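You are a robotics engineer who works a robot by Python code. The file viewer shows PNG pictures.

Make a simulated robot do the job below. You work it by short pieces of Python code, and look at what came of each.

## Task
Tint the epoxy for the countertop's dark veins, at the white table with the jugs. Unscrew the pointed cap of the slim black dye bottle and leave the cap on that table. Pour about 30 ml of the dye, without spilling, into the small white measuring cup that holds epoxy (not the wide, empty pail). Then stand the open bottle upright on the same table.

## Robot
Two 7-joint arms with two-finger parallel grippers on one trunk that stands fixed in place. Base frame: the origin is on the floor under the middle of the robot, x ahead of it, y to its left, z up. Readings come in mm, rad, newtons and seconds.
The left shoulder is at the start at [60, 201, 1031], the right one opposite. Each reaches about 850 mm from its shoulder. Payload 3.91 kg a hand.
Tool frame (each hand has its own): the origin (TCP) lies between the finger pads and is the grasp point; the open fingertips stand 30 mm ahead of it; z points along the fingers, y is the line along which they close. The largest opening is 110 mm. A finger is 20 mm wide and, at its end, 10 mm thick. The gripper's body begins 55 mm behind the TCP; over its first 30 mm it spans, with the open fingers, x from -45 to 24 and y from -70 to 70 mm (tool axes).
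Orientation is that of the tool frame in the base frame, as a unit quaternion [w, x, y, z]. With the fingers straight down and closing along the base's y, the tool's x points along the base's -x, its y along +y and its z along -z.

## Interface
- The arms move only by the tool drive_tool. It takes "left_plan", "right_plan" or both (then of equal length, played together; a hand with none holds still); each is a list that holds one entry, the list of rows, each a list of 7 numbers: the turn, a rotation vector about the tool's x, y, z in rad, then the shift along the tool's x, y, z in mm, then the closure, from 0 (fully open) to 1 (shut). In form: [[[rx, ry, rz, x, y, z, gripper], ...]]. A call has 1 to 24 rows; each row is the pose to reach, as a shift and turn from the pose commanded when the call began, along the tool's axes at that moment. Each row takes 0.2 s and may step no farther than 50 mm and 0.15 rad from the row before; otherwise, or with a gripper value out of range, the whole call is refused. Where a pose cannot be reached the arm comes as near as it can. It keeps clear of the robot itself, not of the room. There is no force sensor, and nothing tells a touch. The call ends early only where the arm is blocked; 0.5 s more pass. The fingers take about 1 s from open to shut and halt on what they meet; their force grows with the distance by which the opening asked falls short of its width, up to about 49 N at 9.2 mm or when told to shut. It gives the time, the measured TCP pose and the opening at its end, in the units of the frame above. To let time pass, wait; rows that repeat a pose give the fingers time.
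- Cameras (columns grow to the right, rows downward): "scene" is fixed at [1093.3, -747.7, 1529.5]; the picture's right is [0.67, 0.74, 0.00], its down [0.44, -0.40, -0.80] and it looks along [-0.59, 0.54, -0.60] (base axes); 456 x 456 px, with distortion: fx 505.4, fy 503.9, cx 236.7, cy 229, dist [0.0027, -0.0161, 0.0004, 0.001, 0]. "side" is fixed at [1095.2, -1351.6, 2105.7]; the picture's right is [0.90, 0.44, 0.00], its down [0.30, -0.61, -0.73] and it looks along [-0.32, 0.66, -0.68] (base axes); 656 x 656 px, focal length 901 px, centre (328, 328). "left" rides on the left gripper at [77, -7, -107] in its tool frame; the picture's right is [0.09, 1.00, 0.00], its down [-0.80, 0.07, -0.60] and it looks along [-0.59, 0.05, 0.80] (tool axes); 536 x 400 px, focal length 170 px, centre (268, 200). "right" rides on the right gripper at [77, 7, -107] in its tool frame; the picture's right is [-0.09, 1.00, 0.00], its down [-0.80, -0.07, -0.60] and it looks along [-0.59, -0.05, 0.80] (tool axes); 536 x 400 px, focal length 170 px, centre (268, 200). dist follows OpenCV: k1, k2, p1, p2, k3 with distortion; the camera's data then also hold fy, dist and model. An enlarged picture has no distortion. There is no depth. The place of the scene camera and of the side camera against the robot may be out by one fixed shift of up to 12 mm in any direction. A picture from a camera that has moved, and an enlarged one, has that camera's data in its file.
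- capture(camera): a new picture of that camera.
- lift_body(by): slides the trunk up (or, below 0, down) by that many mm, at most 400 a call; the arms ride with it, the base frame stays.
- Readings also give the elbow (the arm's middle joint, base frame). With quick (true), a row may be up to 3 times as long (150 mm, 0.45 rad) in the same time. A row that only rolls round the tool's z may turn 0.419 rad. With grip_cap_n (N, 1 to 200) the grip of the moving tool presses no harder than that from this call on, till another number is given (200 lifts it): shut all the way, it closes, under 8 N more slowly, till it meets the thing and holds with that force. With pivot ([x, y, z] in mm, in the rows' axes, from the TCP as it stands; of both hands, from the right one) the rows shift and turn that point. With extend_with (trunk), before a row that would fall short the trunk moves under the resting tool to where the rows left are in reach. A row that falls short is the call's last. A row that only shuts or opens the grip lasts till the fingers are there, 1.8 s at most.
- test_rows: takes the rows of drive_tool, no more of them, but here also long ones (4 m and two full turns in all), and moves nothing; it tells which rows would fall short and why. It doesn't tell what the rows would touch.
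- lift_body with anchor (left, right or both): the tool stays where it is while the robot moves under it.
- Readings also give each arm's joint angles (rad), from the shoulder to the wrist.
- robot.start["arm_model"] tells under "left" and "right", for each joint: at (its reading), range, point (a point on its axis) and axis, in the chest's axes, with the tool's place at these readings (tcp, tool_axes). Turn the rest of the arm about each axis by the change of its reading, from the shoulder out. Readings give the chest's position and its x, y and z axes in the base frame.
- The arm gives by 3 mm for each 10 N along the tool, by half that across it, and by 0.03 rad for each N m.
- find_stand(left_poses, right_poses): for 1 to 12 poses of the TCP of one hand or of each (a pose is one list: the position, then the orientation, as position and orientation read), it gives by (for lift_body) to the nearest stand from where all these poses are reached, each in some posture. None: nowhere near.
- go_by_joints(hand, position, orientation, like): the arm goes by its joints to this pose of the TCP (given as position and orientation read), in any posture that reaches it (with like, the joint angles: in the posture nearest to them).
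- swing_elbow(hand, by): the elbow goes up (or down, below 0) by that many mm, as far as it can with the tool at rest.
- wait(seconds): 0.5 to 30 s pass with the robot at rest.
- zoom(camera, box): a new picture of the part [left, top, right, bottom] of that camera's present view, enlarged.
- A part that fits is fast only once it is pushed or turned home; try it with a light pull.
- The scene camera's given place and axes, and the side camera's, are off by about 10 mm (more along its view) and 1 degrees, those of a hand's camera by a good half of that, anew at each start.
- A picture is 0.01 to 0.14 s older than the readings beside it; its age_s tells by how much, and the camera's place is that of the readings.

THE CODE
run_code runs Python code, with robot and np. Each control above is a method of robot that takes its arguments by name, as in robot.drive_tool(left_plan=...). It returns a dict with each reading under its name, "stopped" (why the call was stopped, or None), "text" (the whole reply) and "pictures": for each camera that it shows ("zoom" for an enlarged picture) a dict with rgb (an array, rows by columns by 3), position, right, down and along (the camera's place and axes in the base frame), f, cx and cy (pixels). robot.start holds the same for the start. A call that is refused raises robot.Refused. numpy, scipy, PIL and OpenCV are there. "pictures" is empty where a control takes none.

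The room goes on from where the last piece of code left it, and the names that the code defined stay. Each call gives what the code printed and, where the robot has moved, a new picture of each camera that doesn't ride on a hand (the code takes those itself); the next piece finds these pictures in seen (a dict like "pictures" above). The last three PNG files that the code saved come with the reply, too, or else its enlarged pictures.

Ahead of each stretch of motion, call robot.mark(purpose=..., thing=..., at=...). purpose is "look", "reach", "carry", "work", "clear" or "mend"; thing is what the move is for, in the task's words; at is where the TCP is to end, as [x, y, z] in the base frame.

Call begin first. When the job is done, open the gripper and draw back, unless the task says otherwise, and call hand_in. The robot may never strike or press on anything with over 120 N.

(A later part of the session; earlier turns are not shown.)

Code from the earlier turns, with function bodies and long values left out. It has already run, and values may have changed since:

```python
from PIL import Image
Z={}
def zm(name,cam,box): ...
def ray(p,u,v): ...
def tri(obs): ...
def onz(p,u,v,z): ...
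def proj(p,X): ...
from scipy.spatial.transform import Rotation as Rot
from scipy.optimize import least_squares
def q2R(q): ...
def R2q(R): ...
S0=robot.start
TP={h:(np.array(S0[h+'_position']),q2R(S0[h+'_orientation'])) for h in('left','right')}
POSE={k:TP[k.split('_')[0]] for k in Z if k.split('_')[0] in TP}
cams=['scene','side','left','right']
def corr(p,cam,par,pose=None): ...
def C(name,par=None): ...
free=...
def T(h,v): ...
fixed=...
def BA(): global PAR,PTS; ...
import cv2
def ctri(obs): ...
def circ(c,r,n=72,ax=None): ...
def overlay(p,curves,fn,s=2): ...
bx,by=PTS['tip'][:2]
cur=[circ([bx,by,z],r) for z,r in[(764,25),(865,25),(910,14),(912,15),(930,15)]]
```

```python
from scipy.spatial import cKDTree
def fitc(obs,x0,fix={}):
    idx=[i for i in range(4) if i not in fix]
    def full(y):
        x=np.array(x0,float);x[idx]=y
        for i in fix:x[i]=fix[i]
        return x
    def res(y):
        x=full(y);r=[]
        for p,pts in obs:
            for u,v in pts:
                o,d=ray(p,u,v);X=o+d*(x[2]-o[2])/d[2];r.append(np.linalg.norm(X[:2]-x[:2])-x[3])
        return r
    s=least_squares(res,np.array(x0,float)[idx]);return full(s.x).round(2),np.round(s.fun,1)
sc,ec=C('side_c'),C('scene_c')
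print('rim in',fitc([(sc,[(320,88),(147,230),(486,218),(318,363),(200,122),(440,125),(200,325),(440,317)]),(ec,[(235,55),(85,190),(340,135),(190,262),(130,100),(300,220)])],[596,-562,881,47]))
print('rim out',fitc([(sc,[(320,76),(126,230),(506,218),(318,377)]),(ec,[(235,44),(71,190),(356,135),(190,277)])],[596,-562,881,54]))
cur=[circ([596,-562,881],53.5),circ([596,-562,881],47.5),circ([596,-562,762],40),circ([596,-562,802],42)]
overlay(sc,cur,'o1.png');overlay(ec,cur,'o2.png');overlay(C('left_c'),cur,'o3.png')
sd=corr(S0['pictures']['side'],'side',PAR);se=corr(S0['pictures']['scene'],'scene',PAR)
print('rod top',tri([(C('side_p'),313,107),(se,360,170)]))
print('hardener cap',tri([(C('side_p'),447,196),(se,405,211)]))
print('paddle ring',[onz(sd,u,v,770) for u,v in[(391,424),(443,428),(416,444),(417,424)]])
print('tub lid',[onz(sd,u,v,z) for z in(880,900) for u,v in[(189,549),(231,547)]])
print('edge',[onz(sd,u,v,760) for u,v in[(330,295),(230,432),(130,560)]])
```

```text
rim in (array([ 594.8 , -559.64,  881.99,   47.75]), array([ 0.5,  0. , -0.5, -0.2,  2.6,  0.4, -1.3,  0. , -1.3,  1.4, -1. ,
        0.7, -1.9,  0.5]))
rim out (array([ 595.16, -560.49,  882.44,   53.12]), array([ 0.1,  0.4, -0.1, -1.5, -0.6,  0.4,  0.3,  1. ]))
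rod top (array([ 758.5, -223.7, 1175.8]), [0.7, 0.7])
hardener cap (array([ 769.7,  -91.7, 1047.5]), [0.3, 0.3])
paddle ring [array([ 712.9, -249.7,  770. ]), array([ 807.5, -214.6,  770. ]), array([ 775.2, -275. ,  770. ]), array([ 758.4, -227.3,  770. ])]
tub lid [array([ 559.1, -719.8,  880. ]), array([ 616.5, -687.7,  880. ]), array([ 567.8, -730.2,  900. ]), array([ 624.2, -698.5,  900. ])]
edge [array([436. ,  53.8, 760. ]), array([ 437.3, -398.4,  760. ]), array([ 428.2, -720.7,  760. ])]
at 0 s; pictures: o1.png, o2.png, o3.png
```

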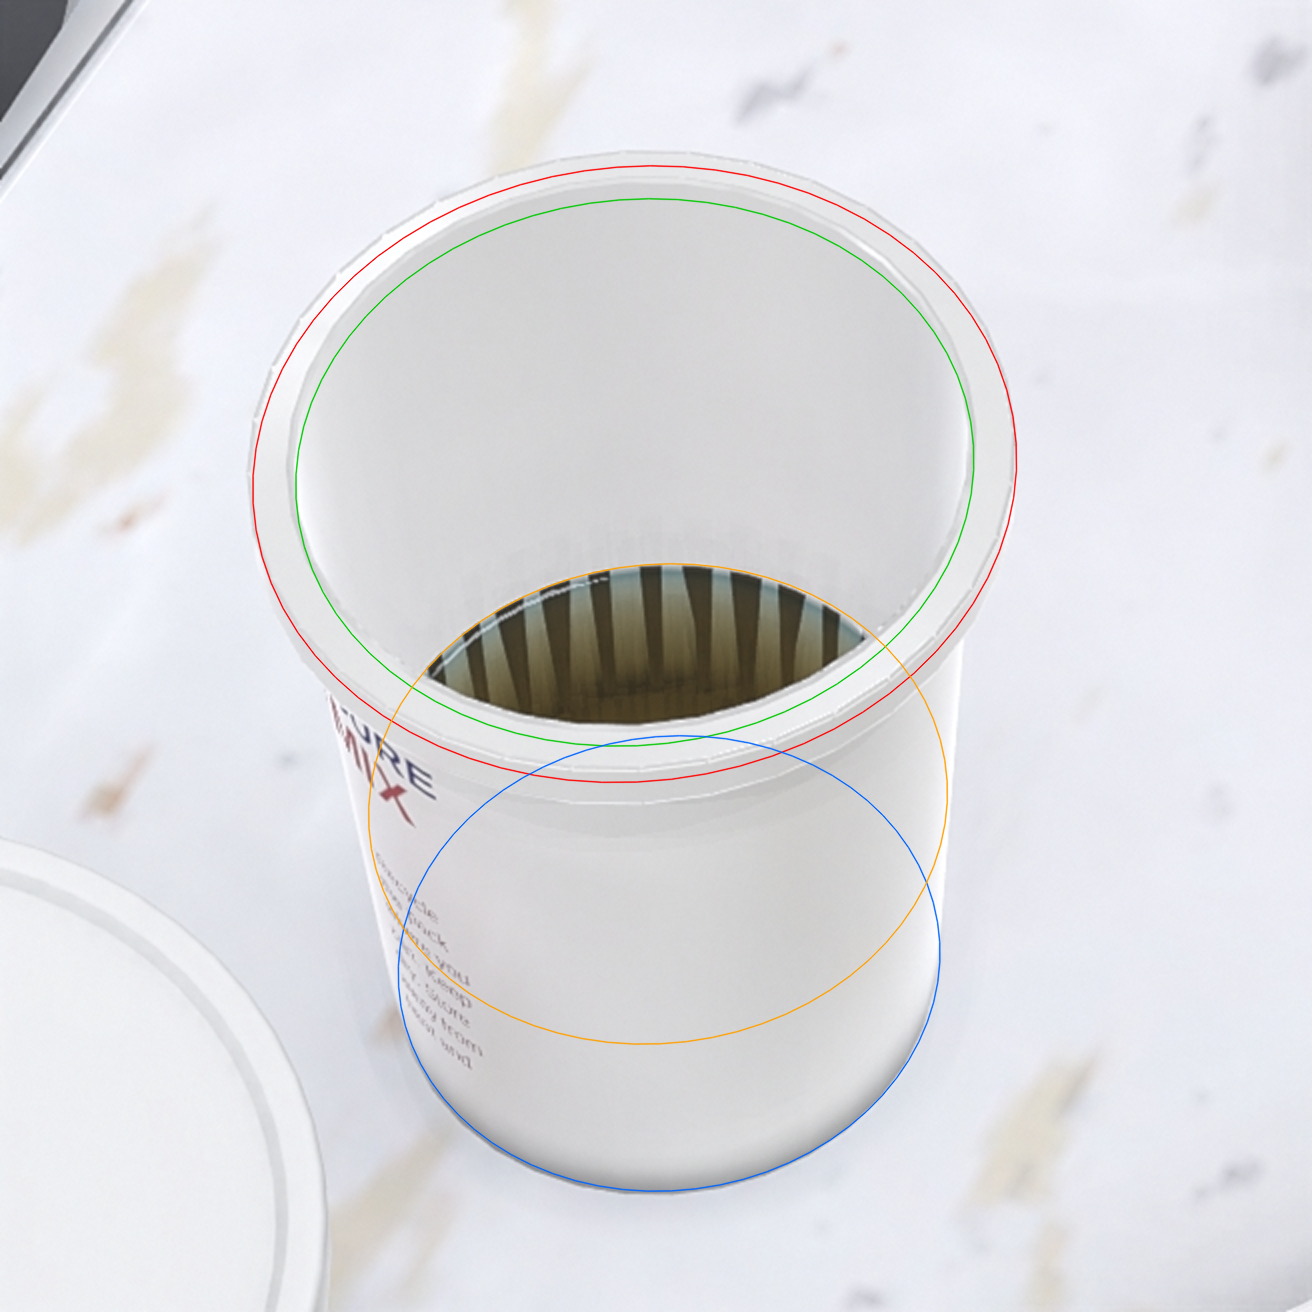

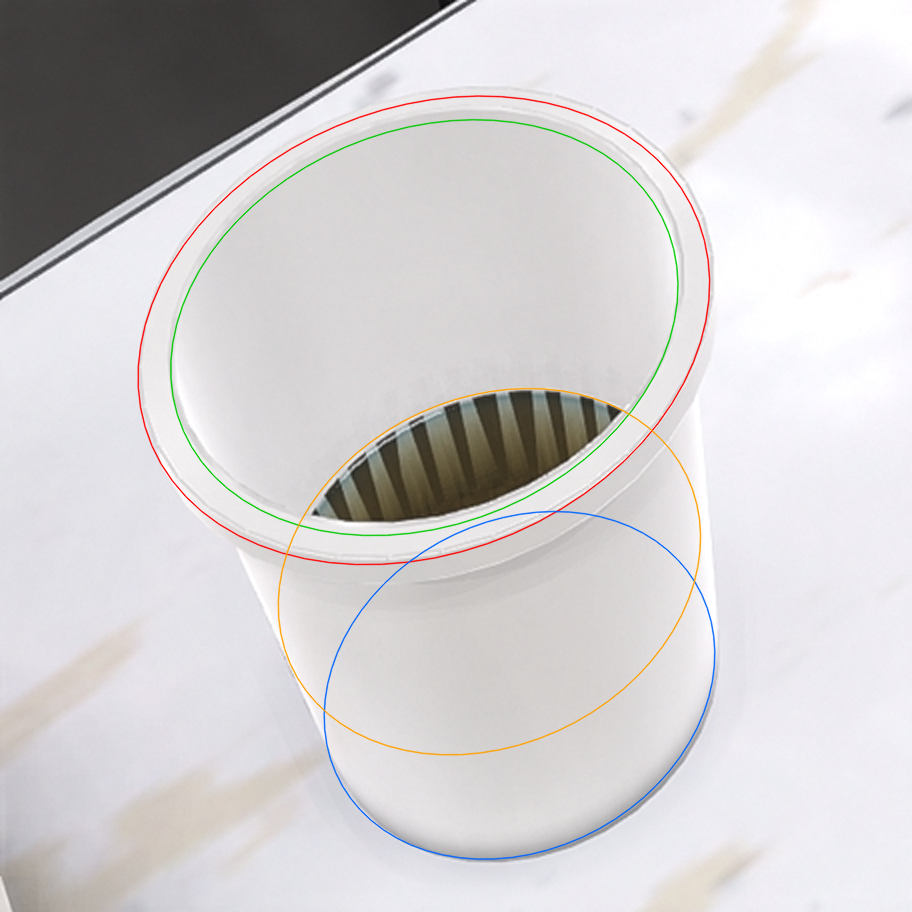

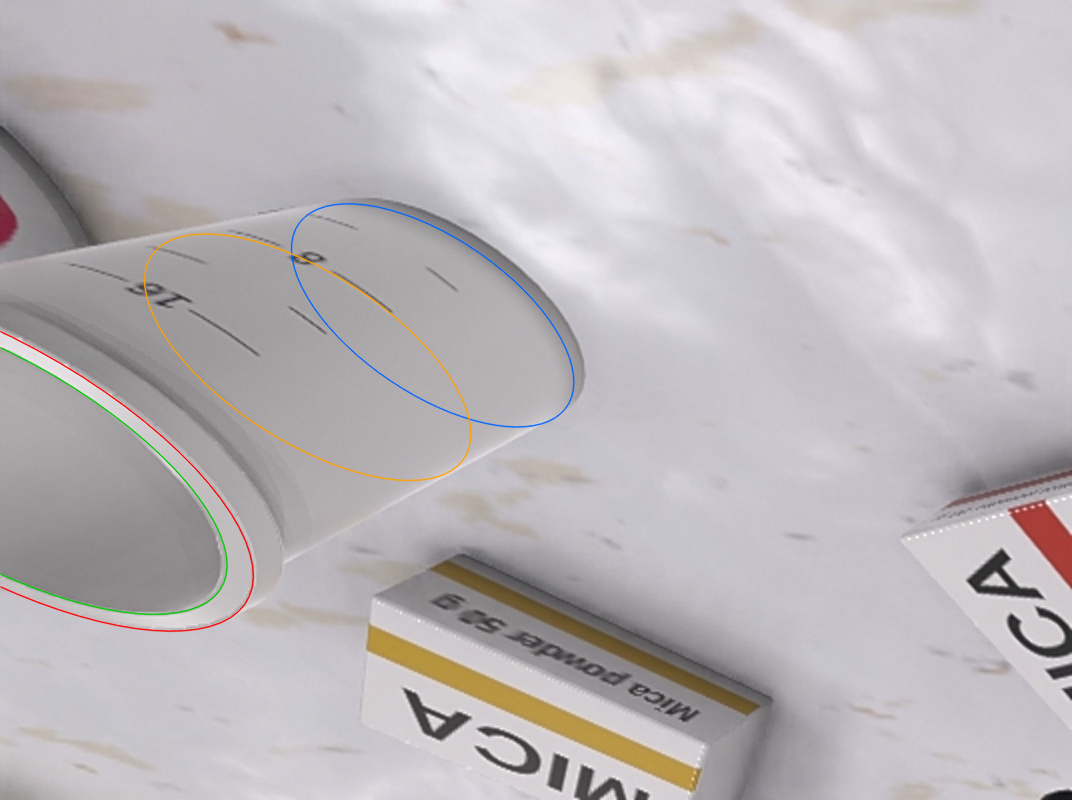

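```python
AM=robot.start['arm_model']
def fk(h,q,chest=None):
    m=AM[h];R=np.eye(3);t=np.zeros(3);pts=[]
    for i in range(7):
        p=np.array(m['point'][i]);a=np.array(m['axis'][i]);a=a/np.linalg.norm(a)
        pts.append(R@p+t)
        Ri=Rot.from_rotvec(a*(q[i]-m['at'][i])).as_matrix()
        t=R@(p-Ri@p)+t;R=R@Ri
    c=np.array(chest if chest is not None else S0['chest position']);A=np.array(S0['chest axes']).T
    return c+A@(R@np.array(m['tcp'])+t),A@R@np.array(m['tool_axes']).T,[c+A@p for p in pts]
def ik(h,P,R,q0,w=0.02):
    rg=np.array(AM[h]['range'])
    def res(q):
        p,r,_=fk(h,q);return np.concatenate([(p-P)/100,Rot.from_matrix(r@R.T).as_rotvec(),w*(q-q0)])
    s=least_squares(res,np.clip(q0,rg[:,0]+1e-3,rg[:,1]-1e-3),bounds=(rg[:,0],rg[:,1]));return s.x,np.linalg.norm(s.fun[:6])
def Rz(a):return Rot.from_euler('z',a,degrees=True).as_matrix()
def Ry(a):return Rot.from_euler('y',a,degrees=True).as_matrix()
def Rx(a):return Rot.from_euler('x',a,degrees=True).as_matrix()
RD=np.diag([-1.,1,-1])
def side(a,phi,tilt=0):
    # heading a, pitched down by phi, camera up; tilt = bottle tipped to the right about the level heading axis
    R0=np.array([[0,0,1],[0,-1,0],[1,0,0]],float).T
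    return Rz(a)@Rx(tilt)@Ry(phi)@R0
def down(az): return Rz(az-180)@RD   # tool x at azimuth az
CMD={h:(TP[h][0].copy(),TP[h][1].copy()) for h in TP}
GR={'left':0.,'right':0.}
def rows(h,poses,g=None):
    p0,R0=CMD[h];out=[]
    for i,(P,R) in enumerate(poses):
        gi=GR[h] if g is None else (g[i] if np.ndim(g) else g)
        out.append([float(x) for x in list(Rot.from_matrix(R0.T@R).as_rotvec())+list(R0.T@(np.array(P,float)-p0))+[gi]])
    return out
B=np.array([583.3,-58.4,828.])
a,phi=35,10
d=side(a,phi)[:,2]
seq=[(B-110*d,side(a,phi)),(B,side(a,phi)),(np.array([510,-170,845.]),side(a,phi)),(np.array([570,-470,920.]),side(15,phi,50)),(np.array([570,-470,920.]),side(15,phi,100)),(np.array([545,-420,828.]),side(15,phi))]
for q0 in ([0,0.5,0.5,1.8,2.2,1.0,0.8],[0,0.5,0.5,1.8,-0.8,-1.0,-2.3]):
    q=np.array(q0,float)
    for P,R in seq:
        q,e=ik('right',P,R,q);print(q.round(2),round(e,3),fk('right',q)[2][3].round())
    print()
mid=[(np.array([400,-280,1030.]),Rz(20)@Ry(-20)@down(110)),(np.array([440,-200,920.]),Rz(35)@Ry(-55)@down(40))]
print(robot.test_rows(right_plan=[rows('right',mid+seq)])['text'])
print(robot.find_stand(right_poses=[list(P)+R2q(R) for P,R in seq],left_poses=[[510,-170,962]+R2q(down(0)),[520,-130,790]+R2q(down(90))])['text'])
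```

```text
[ 0.21  0.99 -0.1   2.15  2.33  1.27 -0.25] 0.001 [ 337. -320. 1183.]
[ 0.08  1.14 -0.01  1.83  2.48  1.08 -0.19] 0.0 [ 366. -273. 1155.]
[ 0.29  0.95 -0.16  2.07  2.17  1.24 -0.12] 0.0 [ 324. -343. 1187.]
[ 0.62  0.82 -0.34  1.48  1.81  1.29  1.48] 0.001 [ 262. -415. 1198.]
[ 0.71  0.89 -0.23  1.42  1.81  1.39  2.3 ] 0.0 [ 258. -436. 1173.]
[ 0.4   1.03 -0.6   1.7   2.2   1.42  0.36] 0.001 [ 327. -367. 1156.]

[-0.29  1.17 -0.65  2.15 -0.63 -1.61 -3.  ] 0.001 [ 358. -163. 1185.]
[-0.36  1.26 -0.54  1.83 -0.49 -1.33 -2.92] 0.0 [ 361. -132. 1168.]
[-0.18  1.15 -0.72  2.07 -0.76 -1.62 -2.94] 0.0 [ 364. -197. 1179.]
[ 0.33  0.97 -0.84  1.48 -1.05 -1.55 -1.55] 0.001 [ 323. -353. 1179.]
[ 0.46  0.98 -0.66  1.42 -1.08 -1.61 -0.76] 0.0 [ 311. -384. 1164.]
[ 0.11  1.34 -1.12  1.7  -0.57 -1.73 -2.46] 0.001 [ 388. -261. 1090.]

every row is in reach
by: 0.0
at 0 s; pictures: scene, side
```

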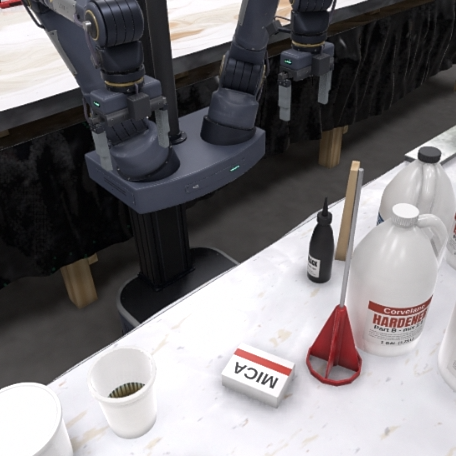

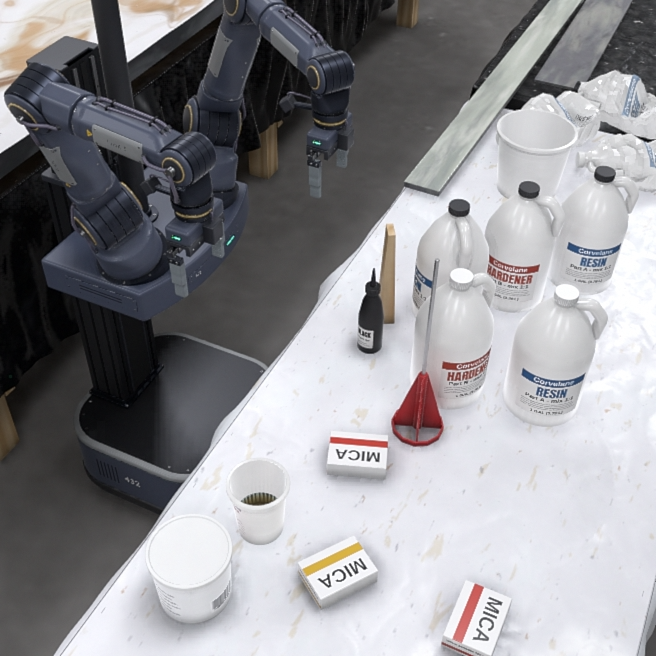

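```python
from scipy.spatial.transform import Slerp
qs=np.array(S0['right_joint angles'])
Rg=side(35,10);d=Rg[:,2];PRE=B-95*d
qg,e=ik('right',PRE,Rg,np.array([0.3,0.9,0.1,2.0,2.2,1.2,-0.2]));print(qg.round(2),e)
N=22
off0=TP['right'][0]-fk('right',qs)[0]
path=[]
for i in range(1,N+1):
    s=i/N
    p,R,pts=fk('right',qs+(qg-qs)*s)
    print(i,p.round(),R[:,2].round(2),R[:,0].round(2),pts[3].round(),pts[5].round())
    path.append((p,R))
print([round(float(np.linalg.norm(Rot.from_matrix(path[i][1].T@path[i+1][1]).as_rotvec())),3) for i in range(N-1)])
print(Rot.from_matrix(TP['right'][1].T@Rg).as_rotvec(), np.linalg.norm(Rot.from_matrix(TP['right'][1].T@Rg).as_rotvec()))
sl=Slerp([0,1],Rot.from_matrix([TP['right'][1],Rg]))
q=qs.copy()
for i in range(1,N+1):
    s=i/N;R=sl(s).as_matrix()
    W=(TP['right'][0]-205*TP['right'][1][:,2])*(1-s)+(PRE-205*d)*s
    P=W+205*R[:,2]
    q,e=ik('right',P,R,q);print(i,P.round(),R[:,2].round(2),q.round(2),round(e,3))
```

```text
[ 0.3   1.01  0.03  2.12  2.34  1.17 -0.31] 0.00016380888598036903
1 [ 380. -321. 1107.] [-0.04  0.14 -0.99] [-1.   -0.02  0.04] [  79. -325. 1345.] [ 388. -349. 1310.]
2 [ 383. -292. 1090.] [-0.08  0.28 -0.96] [-1.   -0.03  0.07] [  93. -330. 1341.] [ 399. -348. 1287.]
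3 [ 386. -264. 1077.] [-0.11  0.4  -0.91] [-0.99 -0.04  0.11] [ 107. -335. 1338.] [ 409. -347. 1263.]
4 [ 388. -236. 1067.] [-0.15  0.52 -0.84] [-0.99 -0.04  0.14] [ 121. -339. 1333.] [ 418. -344. 1239.]
5 [ 391. -211. 1060.] [-0.17  0.63 -0.75] [-0.98 -0.04  0.18] [ 135. -343. 1328.] [ 425. -341. 1214.]
6 [ 394. -187. 1055.] [-0.18  0.73 -0.66] [-0.97 -0.04  0.23] [ 149. -346. 1323.] [ 431. -337. 1190.]
7 [ 398. -165. 1052.] [-0.18  0.81 -0.55] [-0.96 -0.03  0.27] [ 162. -349. 1317.] [ 435. -332. 1166.]
8 [ 404. -146. 1051.] [-0.17  0.88 -0.45] [-0.94 -0.01  0.33] [ 176. -352. 1310.] [ 438. -327. 1142.]
9 [ 411. -130. 1050.] [-0.14  0.93 -0.34] [-0.92  0.    0.38] [ 189. -354. 1303.] [ 439. -321. 1119.]
10 [ 420. -116. 1049.] [-0.09  0.97 -0.23] [-0.9   0.02  0.45] [ 202. -356. 1296.] [ 439. -315. 1096.]
11 [ 430. -105. 1046.] [-0.04  0.99 -0.13] [-0.86  0.04  0.51] [ 215. -357. 1287.] [ 437. -308. 1073.]
12 [ 441.  -96. 1042.] [ 0.03  1.   -0.04] [-0.81  0.05  0.58] [ 228. -358. 1279.] [ 434. -301. 1051.]
13 [ 453.  -90. 1036.] [0.11 0.99 0.03] [-0.76  0.07  0.65] [ 241. -358. 1270.] [ 430. -294. 1030.]
14 [ 465.  -87. 1027.] [0.2  0.98 0.08] [-0.7   0.08  0.71] [ 253. -358. 1260.] [ 424. -287. 1010.]
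15 [ 478.  -85. 1015.] [0.29 0.95 0.12] [-0.62  0.09  0.78] [ 264. -357. 1250.] [ 418. -279.  990.]
16 [489. -85. 999.] [0.39 0.91 0.14] [-0.54  0.1   0.84] [ 276. -356. 1240.] [ 410. -272.  971.]
17 [499. -86. 981.] [0.48 0.87 0.13] [-0.44  0.11  0.89] [ 286. -355. 1229.] [ 401. -264.  953.]
18 [507. -89. 958.] [0.57 0.81 0.11] [-0.34  0.11  0.94] [ 297. -353. 1218.] [ 390. -256.  937.]
19 [513. -94. 933.] [0.65 0.76 0.06] [-0.22  0.11  0.97] [ 307. -351. 1207.] [ 379. -249.  921.]
20 [515. -99. 906.] [ 0.72  0.7  -0.  ] [-0.11  0.11  0.99] [ 316. -348. 1195.] [ 367. -242.  906.]
21 [ 513. -105.  876.] [ 0.77  0.63 -0.08] [0.02 0.11 0.99] [ 326. -345. 1183.] [ 355. -235.  893.]
22 [ 507. -112.  844.] [ 0.81  0.56 -0.17] [0.14 0.1  0.98] [ 334. -342. 1171.] [ 341. -228.  880.]
[0.145, 0.144, 0.143, 0.142, 0.141, 0.14, 0.139, 0.139, 0.139, 0.139, 0.139, 0.139, 0.139, 0.139, 0.14, 0.141, 0.141, 0.142, 0.143, 0.144, 0.145]
[-1.68759048  0.52960705  2.00432259] 2.673154372861578
1 [ 370. -329. 1108.] [-0.02  0.08 -1.  ] [ 0.42  0.02  0.3   1.63 -0.28  1.49  0.  ] 0.0
2 [ 365. -307. 1089.] [-0.04  0.16 -0.99] [ 0.42  0.02  0.3   1.7  -0.2   1.44  0.1 ] 0.0
3 [ 363. -285. 1072.] [-0.04  0.24 -0.97] [ 0.42  0.03  0.3   1.76 -0.13  1.39  0.18] 0.0
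4 [ 361. -264. 1056.] [-0.04  0.31 -0.95] [ 0.43  0.04  0.3   1.82 -0.05  1.32  0.26] 0.0
5 [ 362. -243. 1041.] [-0.03  0.39 -0.92] [0.43 0.06 0.29 1.87 0.03 1.25 0.33] 0.0
6 [ 364. -223. 1027.] [-0.01  0.46 -0.89] [0.43 0.08 0.29 1.92 0.11 1.18 0.38] 0.0
7 [ 367. -204. 1015.] [ 0.01  0.53 -0.85] [0.43 0.11 0.29 1.97 0.19 1.1  0.42] 0.0
8 [ 372. -186. 1003.] [ 0.04  0.59 -0.81] [0.44 0.14 0.3  2.01 0.28 1.01 0.45] 0.0
9 [ 378. -169.  991.] [ 0.08  0.64 -0.76] [0.44 0.18 0.3  2.05 0.38 0.93 0.46] 0.0
10 [ 385. -154.  981.] [ 0.12  0.69 -0.71] [0.46 0.22 0.31 2.08 0.49 0.84 0.46] 0.0
11 [ 393. -140.  971.] [ 0.17  0.73 -0.66] [0.48 0.27 0.33 2.11 0.62 0.76 0.43] 0.0
12 [ 403. -128.  961.] [ 0.22  0.76 -0.61] [0.51 0.33 0.36 2.14 0.76 0.68 0.37] 0.0
13 [ 413. -118.  951.] [ 0.28  0.78 -0.56] [0.55 0.4  0.41 2.16 0.91 0.61 0.29] 0.0
14 [ 423. -110.  941.] [ 0.34  0.79 -0.51] [0.6  0.47 0.47 2.18 1.09 0.54 0.18] 0.0
15 [ 434. -104.  931.] [ 0.4   0.8  -0.45] [0.65 0.56 0.52 2.19 1.29 0.49 0.03] 0.0
16 [445. -99. 921.] [ 0.46  0.79 -0.4 ] [ 0.68  0.64  0.55  2.19  1.53  0.47 -0.16] 0.001
17 [457. -97. 910.] [ 0.52  0.77 -0.35] [ 0.67  0.72  0.53  2.19  1.76  0.51 -0.33] 0.001
18 [468. -97. 899.] [ 0.59  0.75 -0.31] [ 0.66  0.79  0.49  2.19  1.95  0.59 -0.46] 0.0
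19 [478. -98. 887.] [ 0.65  0.71 -0.27] [ 0.65  0.86  0.47  2.18  2.08  0.67 -0.53] 0.0
20 [ 489. -101.  874.] [ 0.7   0.67 -0.23] [ 0.65  0.93  0.45  2.16  2.18  0.75 -0.57] 0.0
21 [ 498. -106.  860.] [ 0.76  0.62 -0.2 ] [ 0.66  1.01  0.45  2.14  2.25  0.83 -0.6 ] 0.0
22 [ 507. -112.  844.] [ 0.81  0.56 -0.17] [ 0.67  1.09  0.45  2.12  2.31  0.91 -0.6 ] 0.0
at 0 s; pictures: none, as the robot has not moved
```

```python
LAST=S0
def trap(N,r=4):
    v=np.minimum(1,np.minimum((np.arange(N)+0.7)/r,(N-np.arange(N)-0.3)/r));return np.cumsum(v)/v.sum()
def meas(h,r=None):
    r=r or LAST;return np.array(r[h+'_position']),q2R(r[h+'_orientation'])
def drive(left=None,right=None,gl=None,gr=None,quiet=False,**kw):
    global LAST
    a={}
    if left is not None:a['left_plan']=[rows('left',left,gl)]
    if right is not None:a['right_plan']=[rows('right',right,gr)]
    r=robot.drive_tool(**a,**kw);LAST=r
    for h,ps in(('left',left),('right',right)):
        if ps is None:continue
        CMD[h]=(np.array(ps[-1][0],float),ps[-1][1]);GR[h]=a[h+'_plan'][0][-1][6]
        p,R=meas(h,r)
        if not quiet:print(h,'t',r['clock'],'pos',p,'err',(p-CMD[h][0]).round(1),np.degrees(Rot.from_matrix(R@CMD[h][1].T).as_rotvec()).round(2),'w',r[h+'_width'],'q',r[h+'_joint angles'])
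    if r['stopped']:print('STOPPED',r['stopped'],r['text'])
    return r
def test(left=None,right=None):
    a={}
    if left is not None:a['left_plan']=[rows('left',left)]
    if right is not None:a['right_plan']=[rows('right',right)]
    t=robot.test_rows(**a)['text'];print(t);return t
def cz(name,cam,box=None,save=True):
    r=robot.zoom(camera=cam,box=box) if box else robot.capture(camera=cam)
    z=r['pictures']['zoom' if box else cam]
    q=corr(z,cam,PAR,meas(cam) if cam in TP else None)
    CZ[name]=q
    if save:Image.fromarray(z['rgb']).save(name+'.png')
    return q
CZ={}
ss=trap(24);path=[]
for s in ss:
    R=sl(s).as_matrix()
    W=(TP['right'][0]-205*TP['right'][1][:,2])*(1-s)+(PRE-205*d)*s+np.array([10,-25,0])*np.sin(np.pi*s)
    path.append((W+205*R[:,2],R))
t=test(right=path)
if 'every row' in t:
    robot.mark(purpose='reach',thing='slim black dye bottle',at=[float(x) for x in B])
    r=drive(right=path,gr=list(0.29*ss))
    print(r['text'])
    p=cz('r1','right')
    prof=[(763,26.5),(850,26.5),(893,19),(913,15.5),(929,15.5),(974,2.5)]
    overlay(p,[circ([B[0],B[1],z],r_) for z,r_ in prof],'o1.png')
```

```text
Traceback (most recent call last):
  File "code14", line 34, in <module>
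    R=sl(s).as_matrix()
      ~~^^^
ValueError: Interpolation times must be within the range [0, 1], both inclusive.
at 0 s; pictures: none, as the robot has not moved
```

```python
def trap(N,r=4):
    v=np.minimum(1,np.minimum((np.arange(N)+0.7)/r,(N-np.arange(N)-0.3)/r));s=np.clip(np.cumsum(v)/v.sum(),0,1);s[-1]=1;return s
ss=trap(24);path=[]
for s in ss:
    R=sl(s).as_matrix()
    W=(TP['right'][0]-205*TP['right'][1][:,2])*(1-s)+(PRE-205*d)*s+np.array([10,-25,0])*np.sin(np.pi*s)
    path.append((W+205*R[:,2],R))
t=test(right=path)
if 'every row' in t:
    robot.mark(purpose='reach',thing='slim black dye bottle',at=[float(x) for x in B])
    r=drive(right=path,gr=list(0.29*ss))
    print(r['text'])
    p=cz('r1','right')
    prof=[(763,26.5),(850,26.5),(893,19),(913,15.5),(929,15.5),(974,2.5)]
    overlay(p,[circ([B[0],B[1],z],r_) for z,r_ in prof],'o1.png')
```

```text
every row is in reach
right t 6.0 pos [ 505.5 -112.   846.4] err [-1.2  0.1  1.9] [-0.15 -0.26  0.22] w 78.9 q [0.714, 1.105, 0.497, 2.126, 2.318, 0.876, -0.651]
clock: 6.0
left_position: [444.4, 24.1, 1118.2]
left_orientation: [-0.001, 0.0, 1.0, 0.001]
left_width: 110.1
left_joint angles: [-0.752, 0.517, -0.225, 1.316, -0.188, 1.506, 0.576]
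left_elbow: [185.7, 193.7, 1341.4]
right_position: [505.5, -112.0, 846.4]
right_orientation: [-0.193, 0.729, 0.233, 0.614]
right_width: 78.9
right_joint angles: [0.714, 1.105, 0.497, 2.126, 2.318, 0.876, -0.651]
right_elbow: [286.2, -438.6, 1103.4]
right joints allow a turn about the tool's z of: [4.712, -3.665]
trunk travel left (down, up): [-475.0, 115.0]
chest position: [2.0, -1.1, 1030.2]
chest axes: [[1.0, 0.0, -0.0019], [0.0, 1.0, 0.0008], [0.0019, -0.0008, 1.0]]
at 6 s; pictures: scene, side, r1.png, o1.png
```

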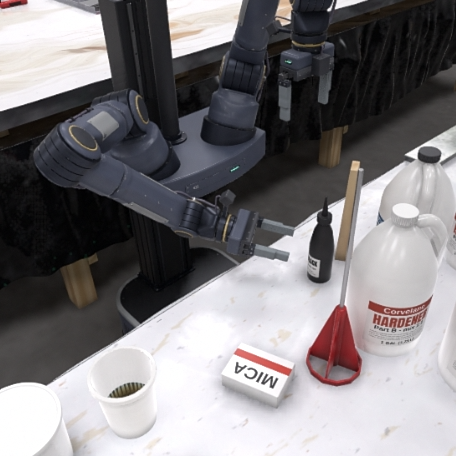

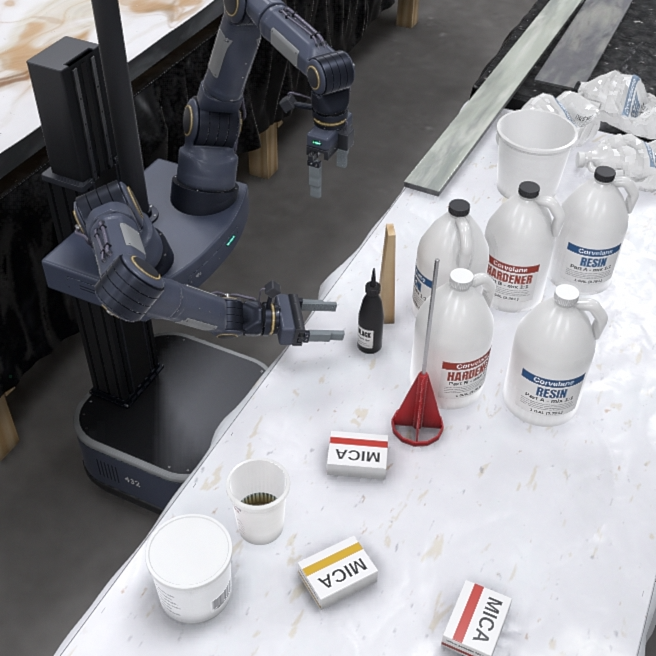

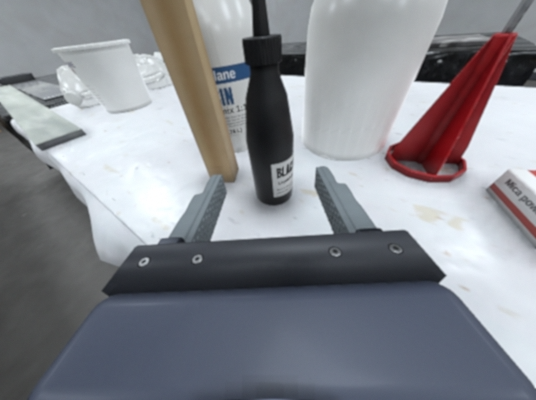

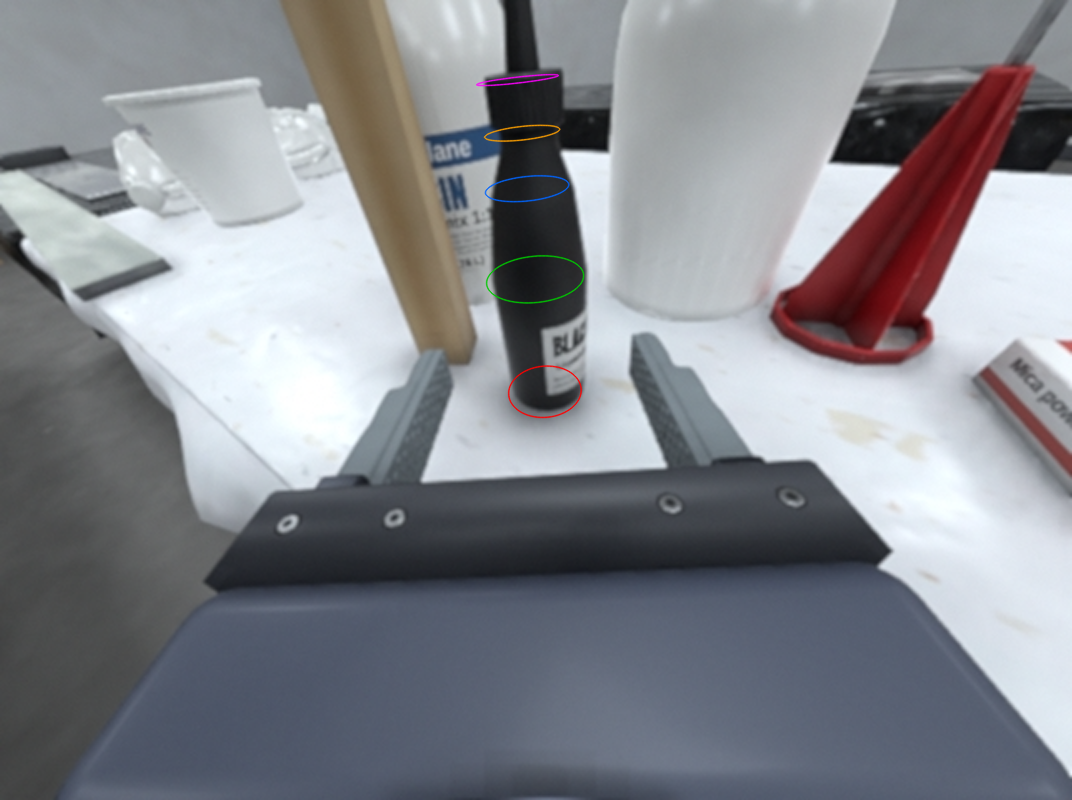

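```python
def Tm(h,v,r=None):
    p,R=meas(h,r);return p+np.array(v,float)@R.T
def fingers(h,w=None):
    w=(w if w is not None else LAST[h+'_width'])/2
    return [Tm(h,[[-10,s*w,-20],[-10,s*w,30],[10,s*w,30],[10,s*w,-20]]) for s in(-1,1)]
bc=[circ([B[0],B[1],z],r_) for z,r_ in prof]
p=cz('s1','side',[285,255,400,370],False);overlay(p,fingers('right')+bc,'o1.png')
p=cz('s2','scene',[240,185,350,295],False);overlay(p,fingers('right')+bc,'o2.png')
p=cz('r2','right',[130,10,410,220],False);overlay(p,fingers('right')+bc,'o3.png')
```

```text
at 6 s; pictures: o1.png, o2.png, o3.png
```

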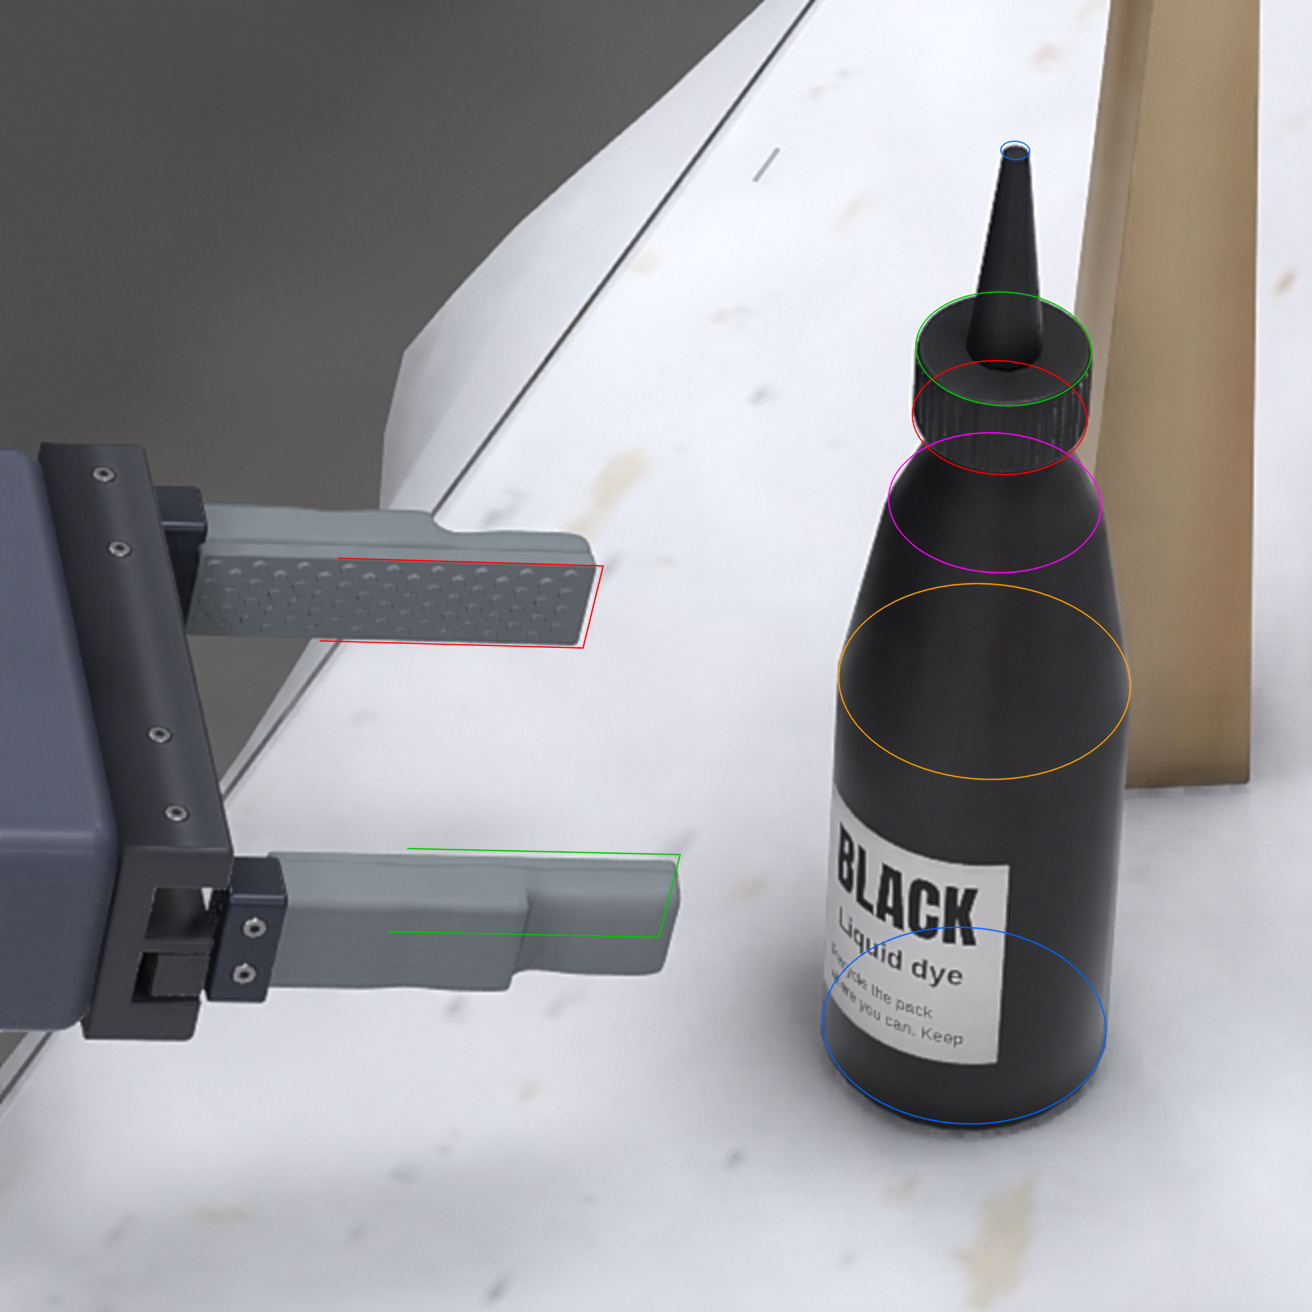

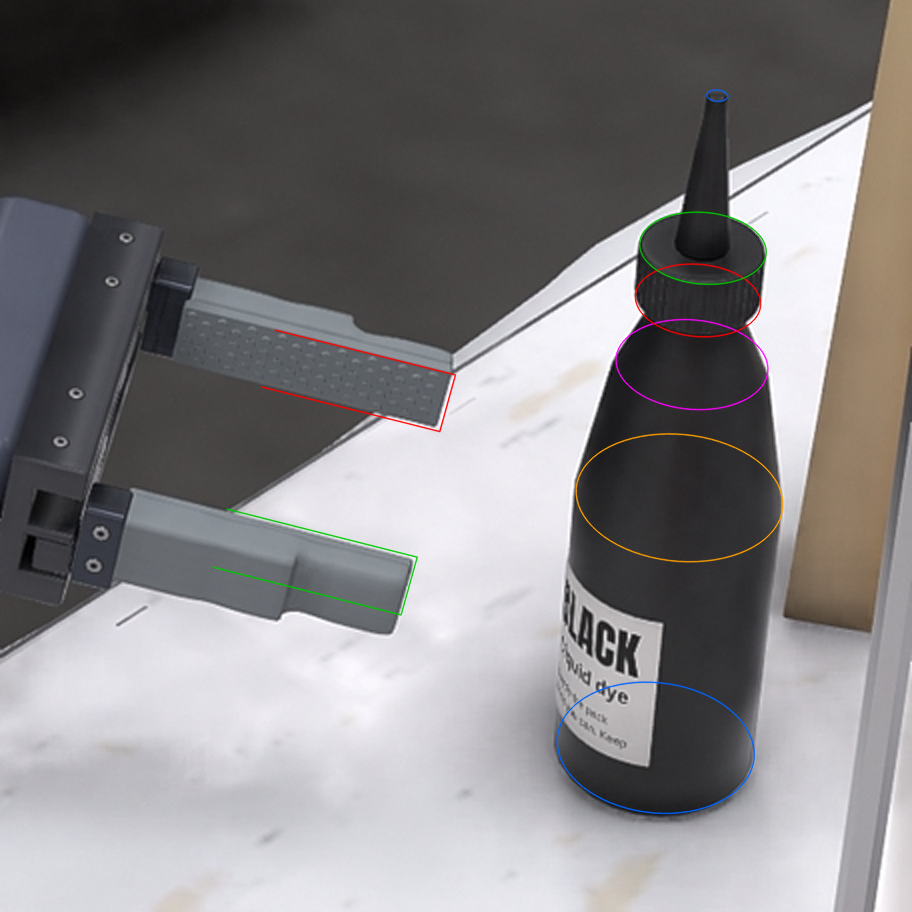

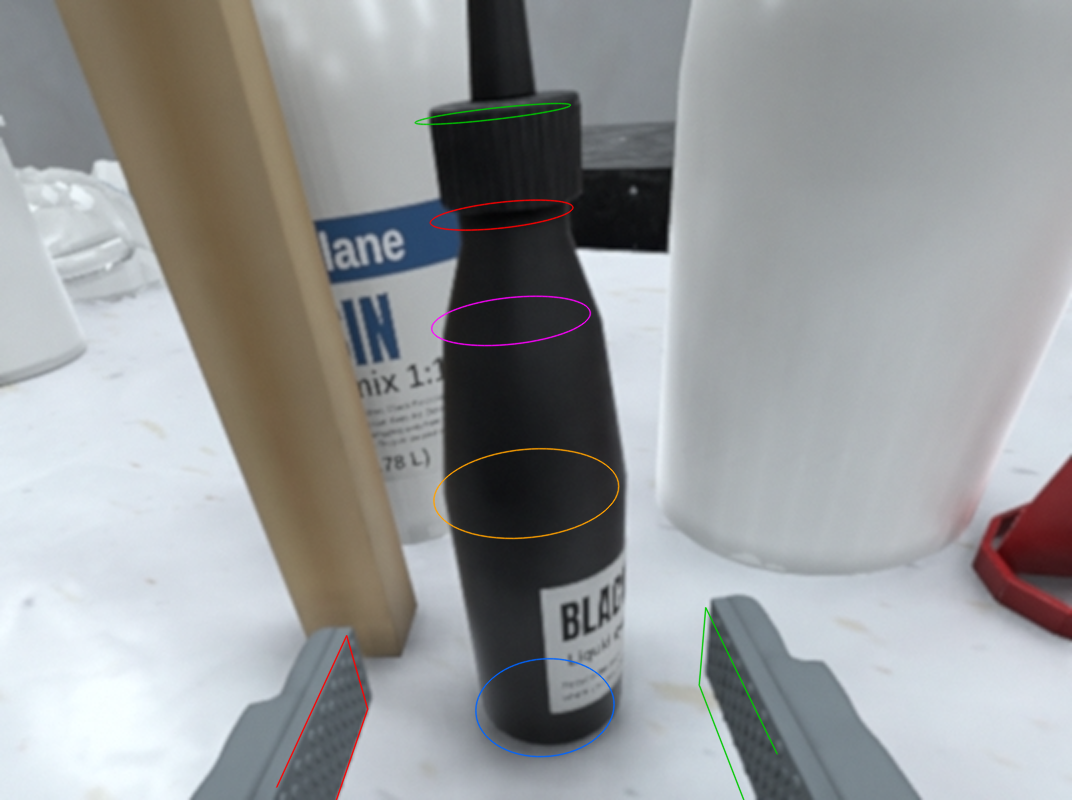

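```python
def lin(h,P,R=None,N=8,r=2,p0=None,R0=None):
    p0=CMD[h][0] if p0 is None else np.array(p0,float);R0=CMD[h][1] if R0 is None else R0;R=R0 if R is None else R
    rv=Rot.from_matrix(R0.T@R).as_rotvec()
    return [(p0+(np.array(P,float)-p0)*s,R0@Rot.from_rotvec(rv*s).as_matrix()) for s in trap(N,r)]
G=B+1.0*Rg[:,1]+1.0*d
robot.mark(purpose='reach',thing='slim black dye bottle',at=[float(x) for x in G])
path=lin('right',G,Rg,N=7)
r=drive(right=path+[path[-1]],gr=[0.29]*7+[1.0],grip_cap_n=35)
print(r['text'])
p=cz('s1','side',[305,255,420,370],False);overlay(p,fingers('right')+bc,'o1.png')
p=cz('s2','scene',[255,185,365,295],False);overlay(p,fingers('right')+bc,'o2.png')
p=cz('r2','right',None,False);overlay(p,fingers('right')+bc,'o3.png')
```

```text
right t 10.2 pos [583.8 -58.2 830.8] err [-0.9  0.5  3. ] [0.19 0.02 0.26] w 51.0 q [0.529, 1.251, 0.532, 1.836, 2.424, 0.773, -0.635]
clock: 10.2
left_position: [444.3, 24.3, 1118.2]
left_orientation: [-0.001, 0.0, 1.0, 0.001]
left_width: 110.1
left_joint angles: [-0.752, 0.517, -0.225, 1.326, -0.188, 1.496, 0.578]
left_elbow: [182.9, 195.9, 1347.5]
right_position: [583.8, -58.2, 830.8]
right_orientation: [-0.196, 0.73, 0.231, 0.613]
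right_width: 51.0
right_joint angles: [0.529, 1.251, 0.532, 1.836, 2.424, 0.773, -0.635]
right_elbow: [336.4, -390.6, 1077.1]
right joints allow a turn about the tool's z of: [4.712, -3.491]
trunk travel left (down, up): [-475.0, 115.0]
chest position: [1.8, -0.7, 1033.6]
chest axes: [[1.0, -0.0001, -0.002], [0.0001, 1.0, 0.0006], [0.002, -0.0006, 1.0]]
at 10 s; pictures: scene, side, o1.png, o2.png, o3.png
```

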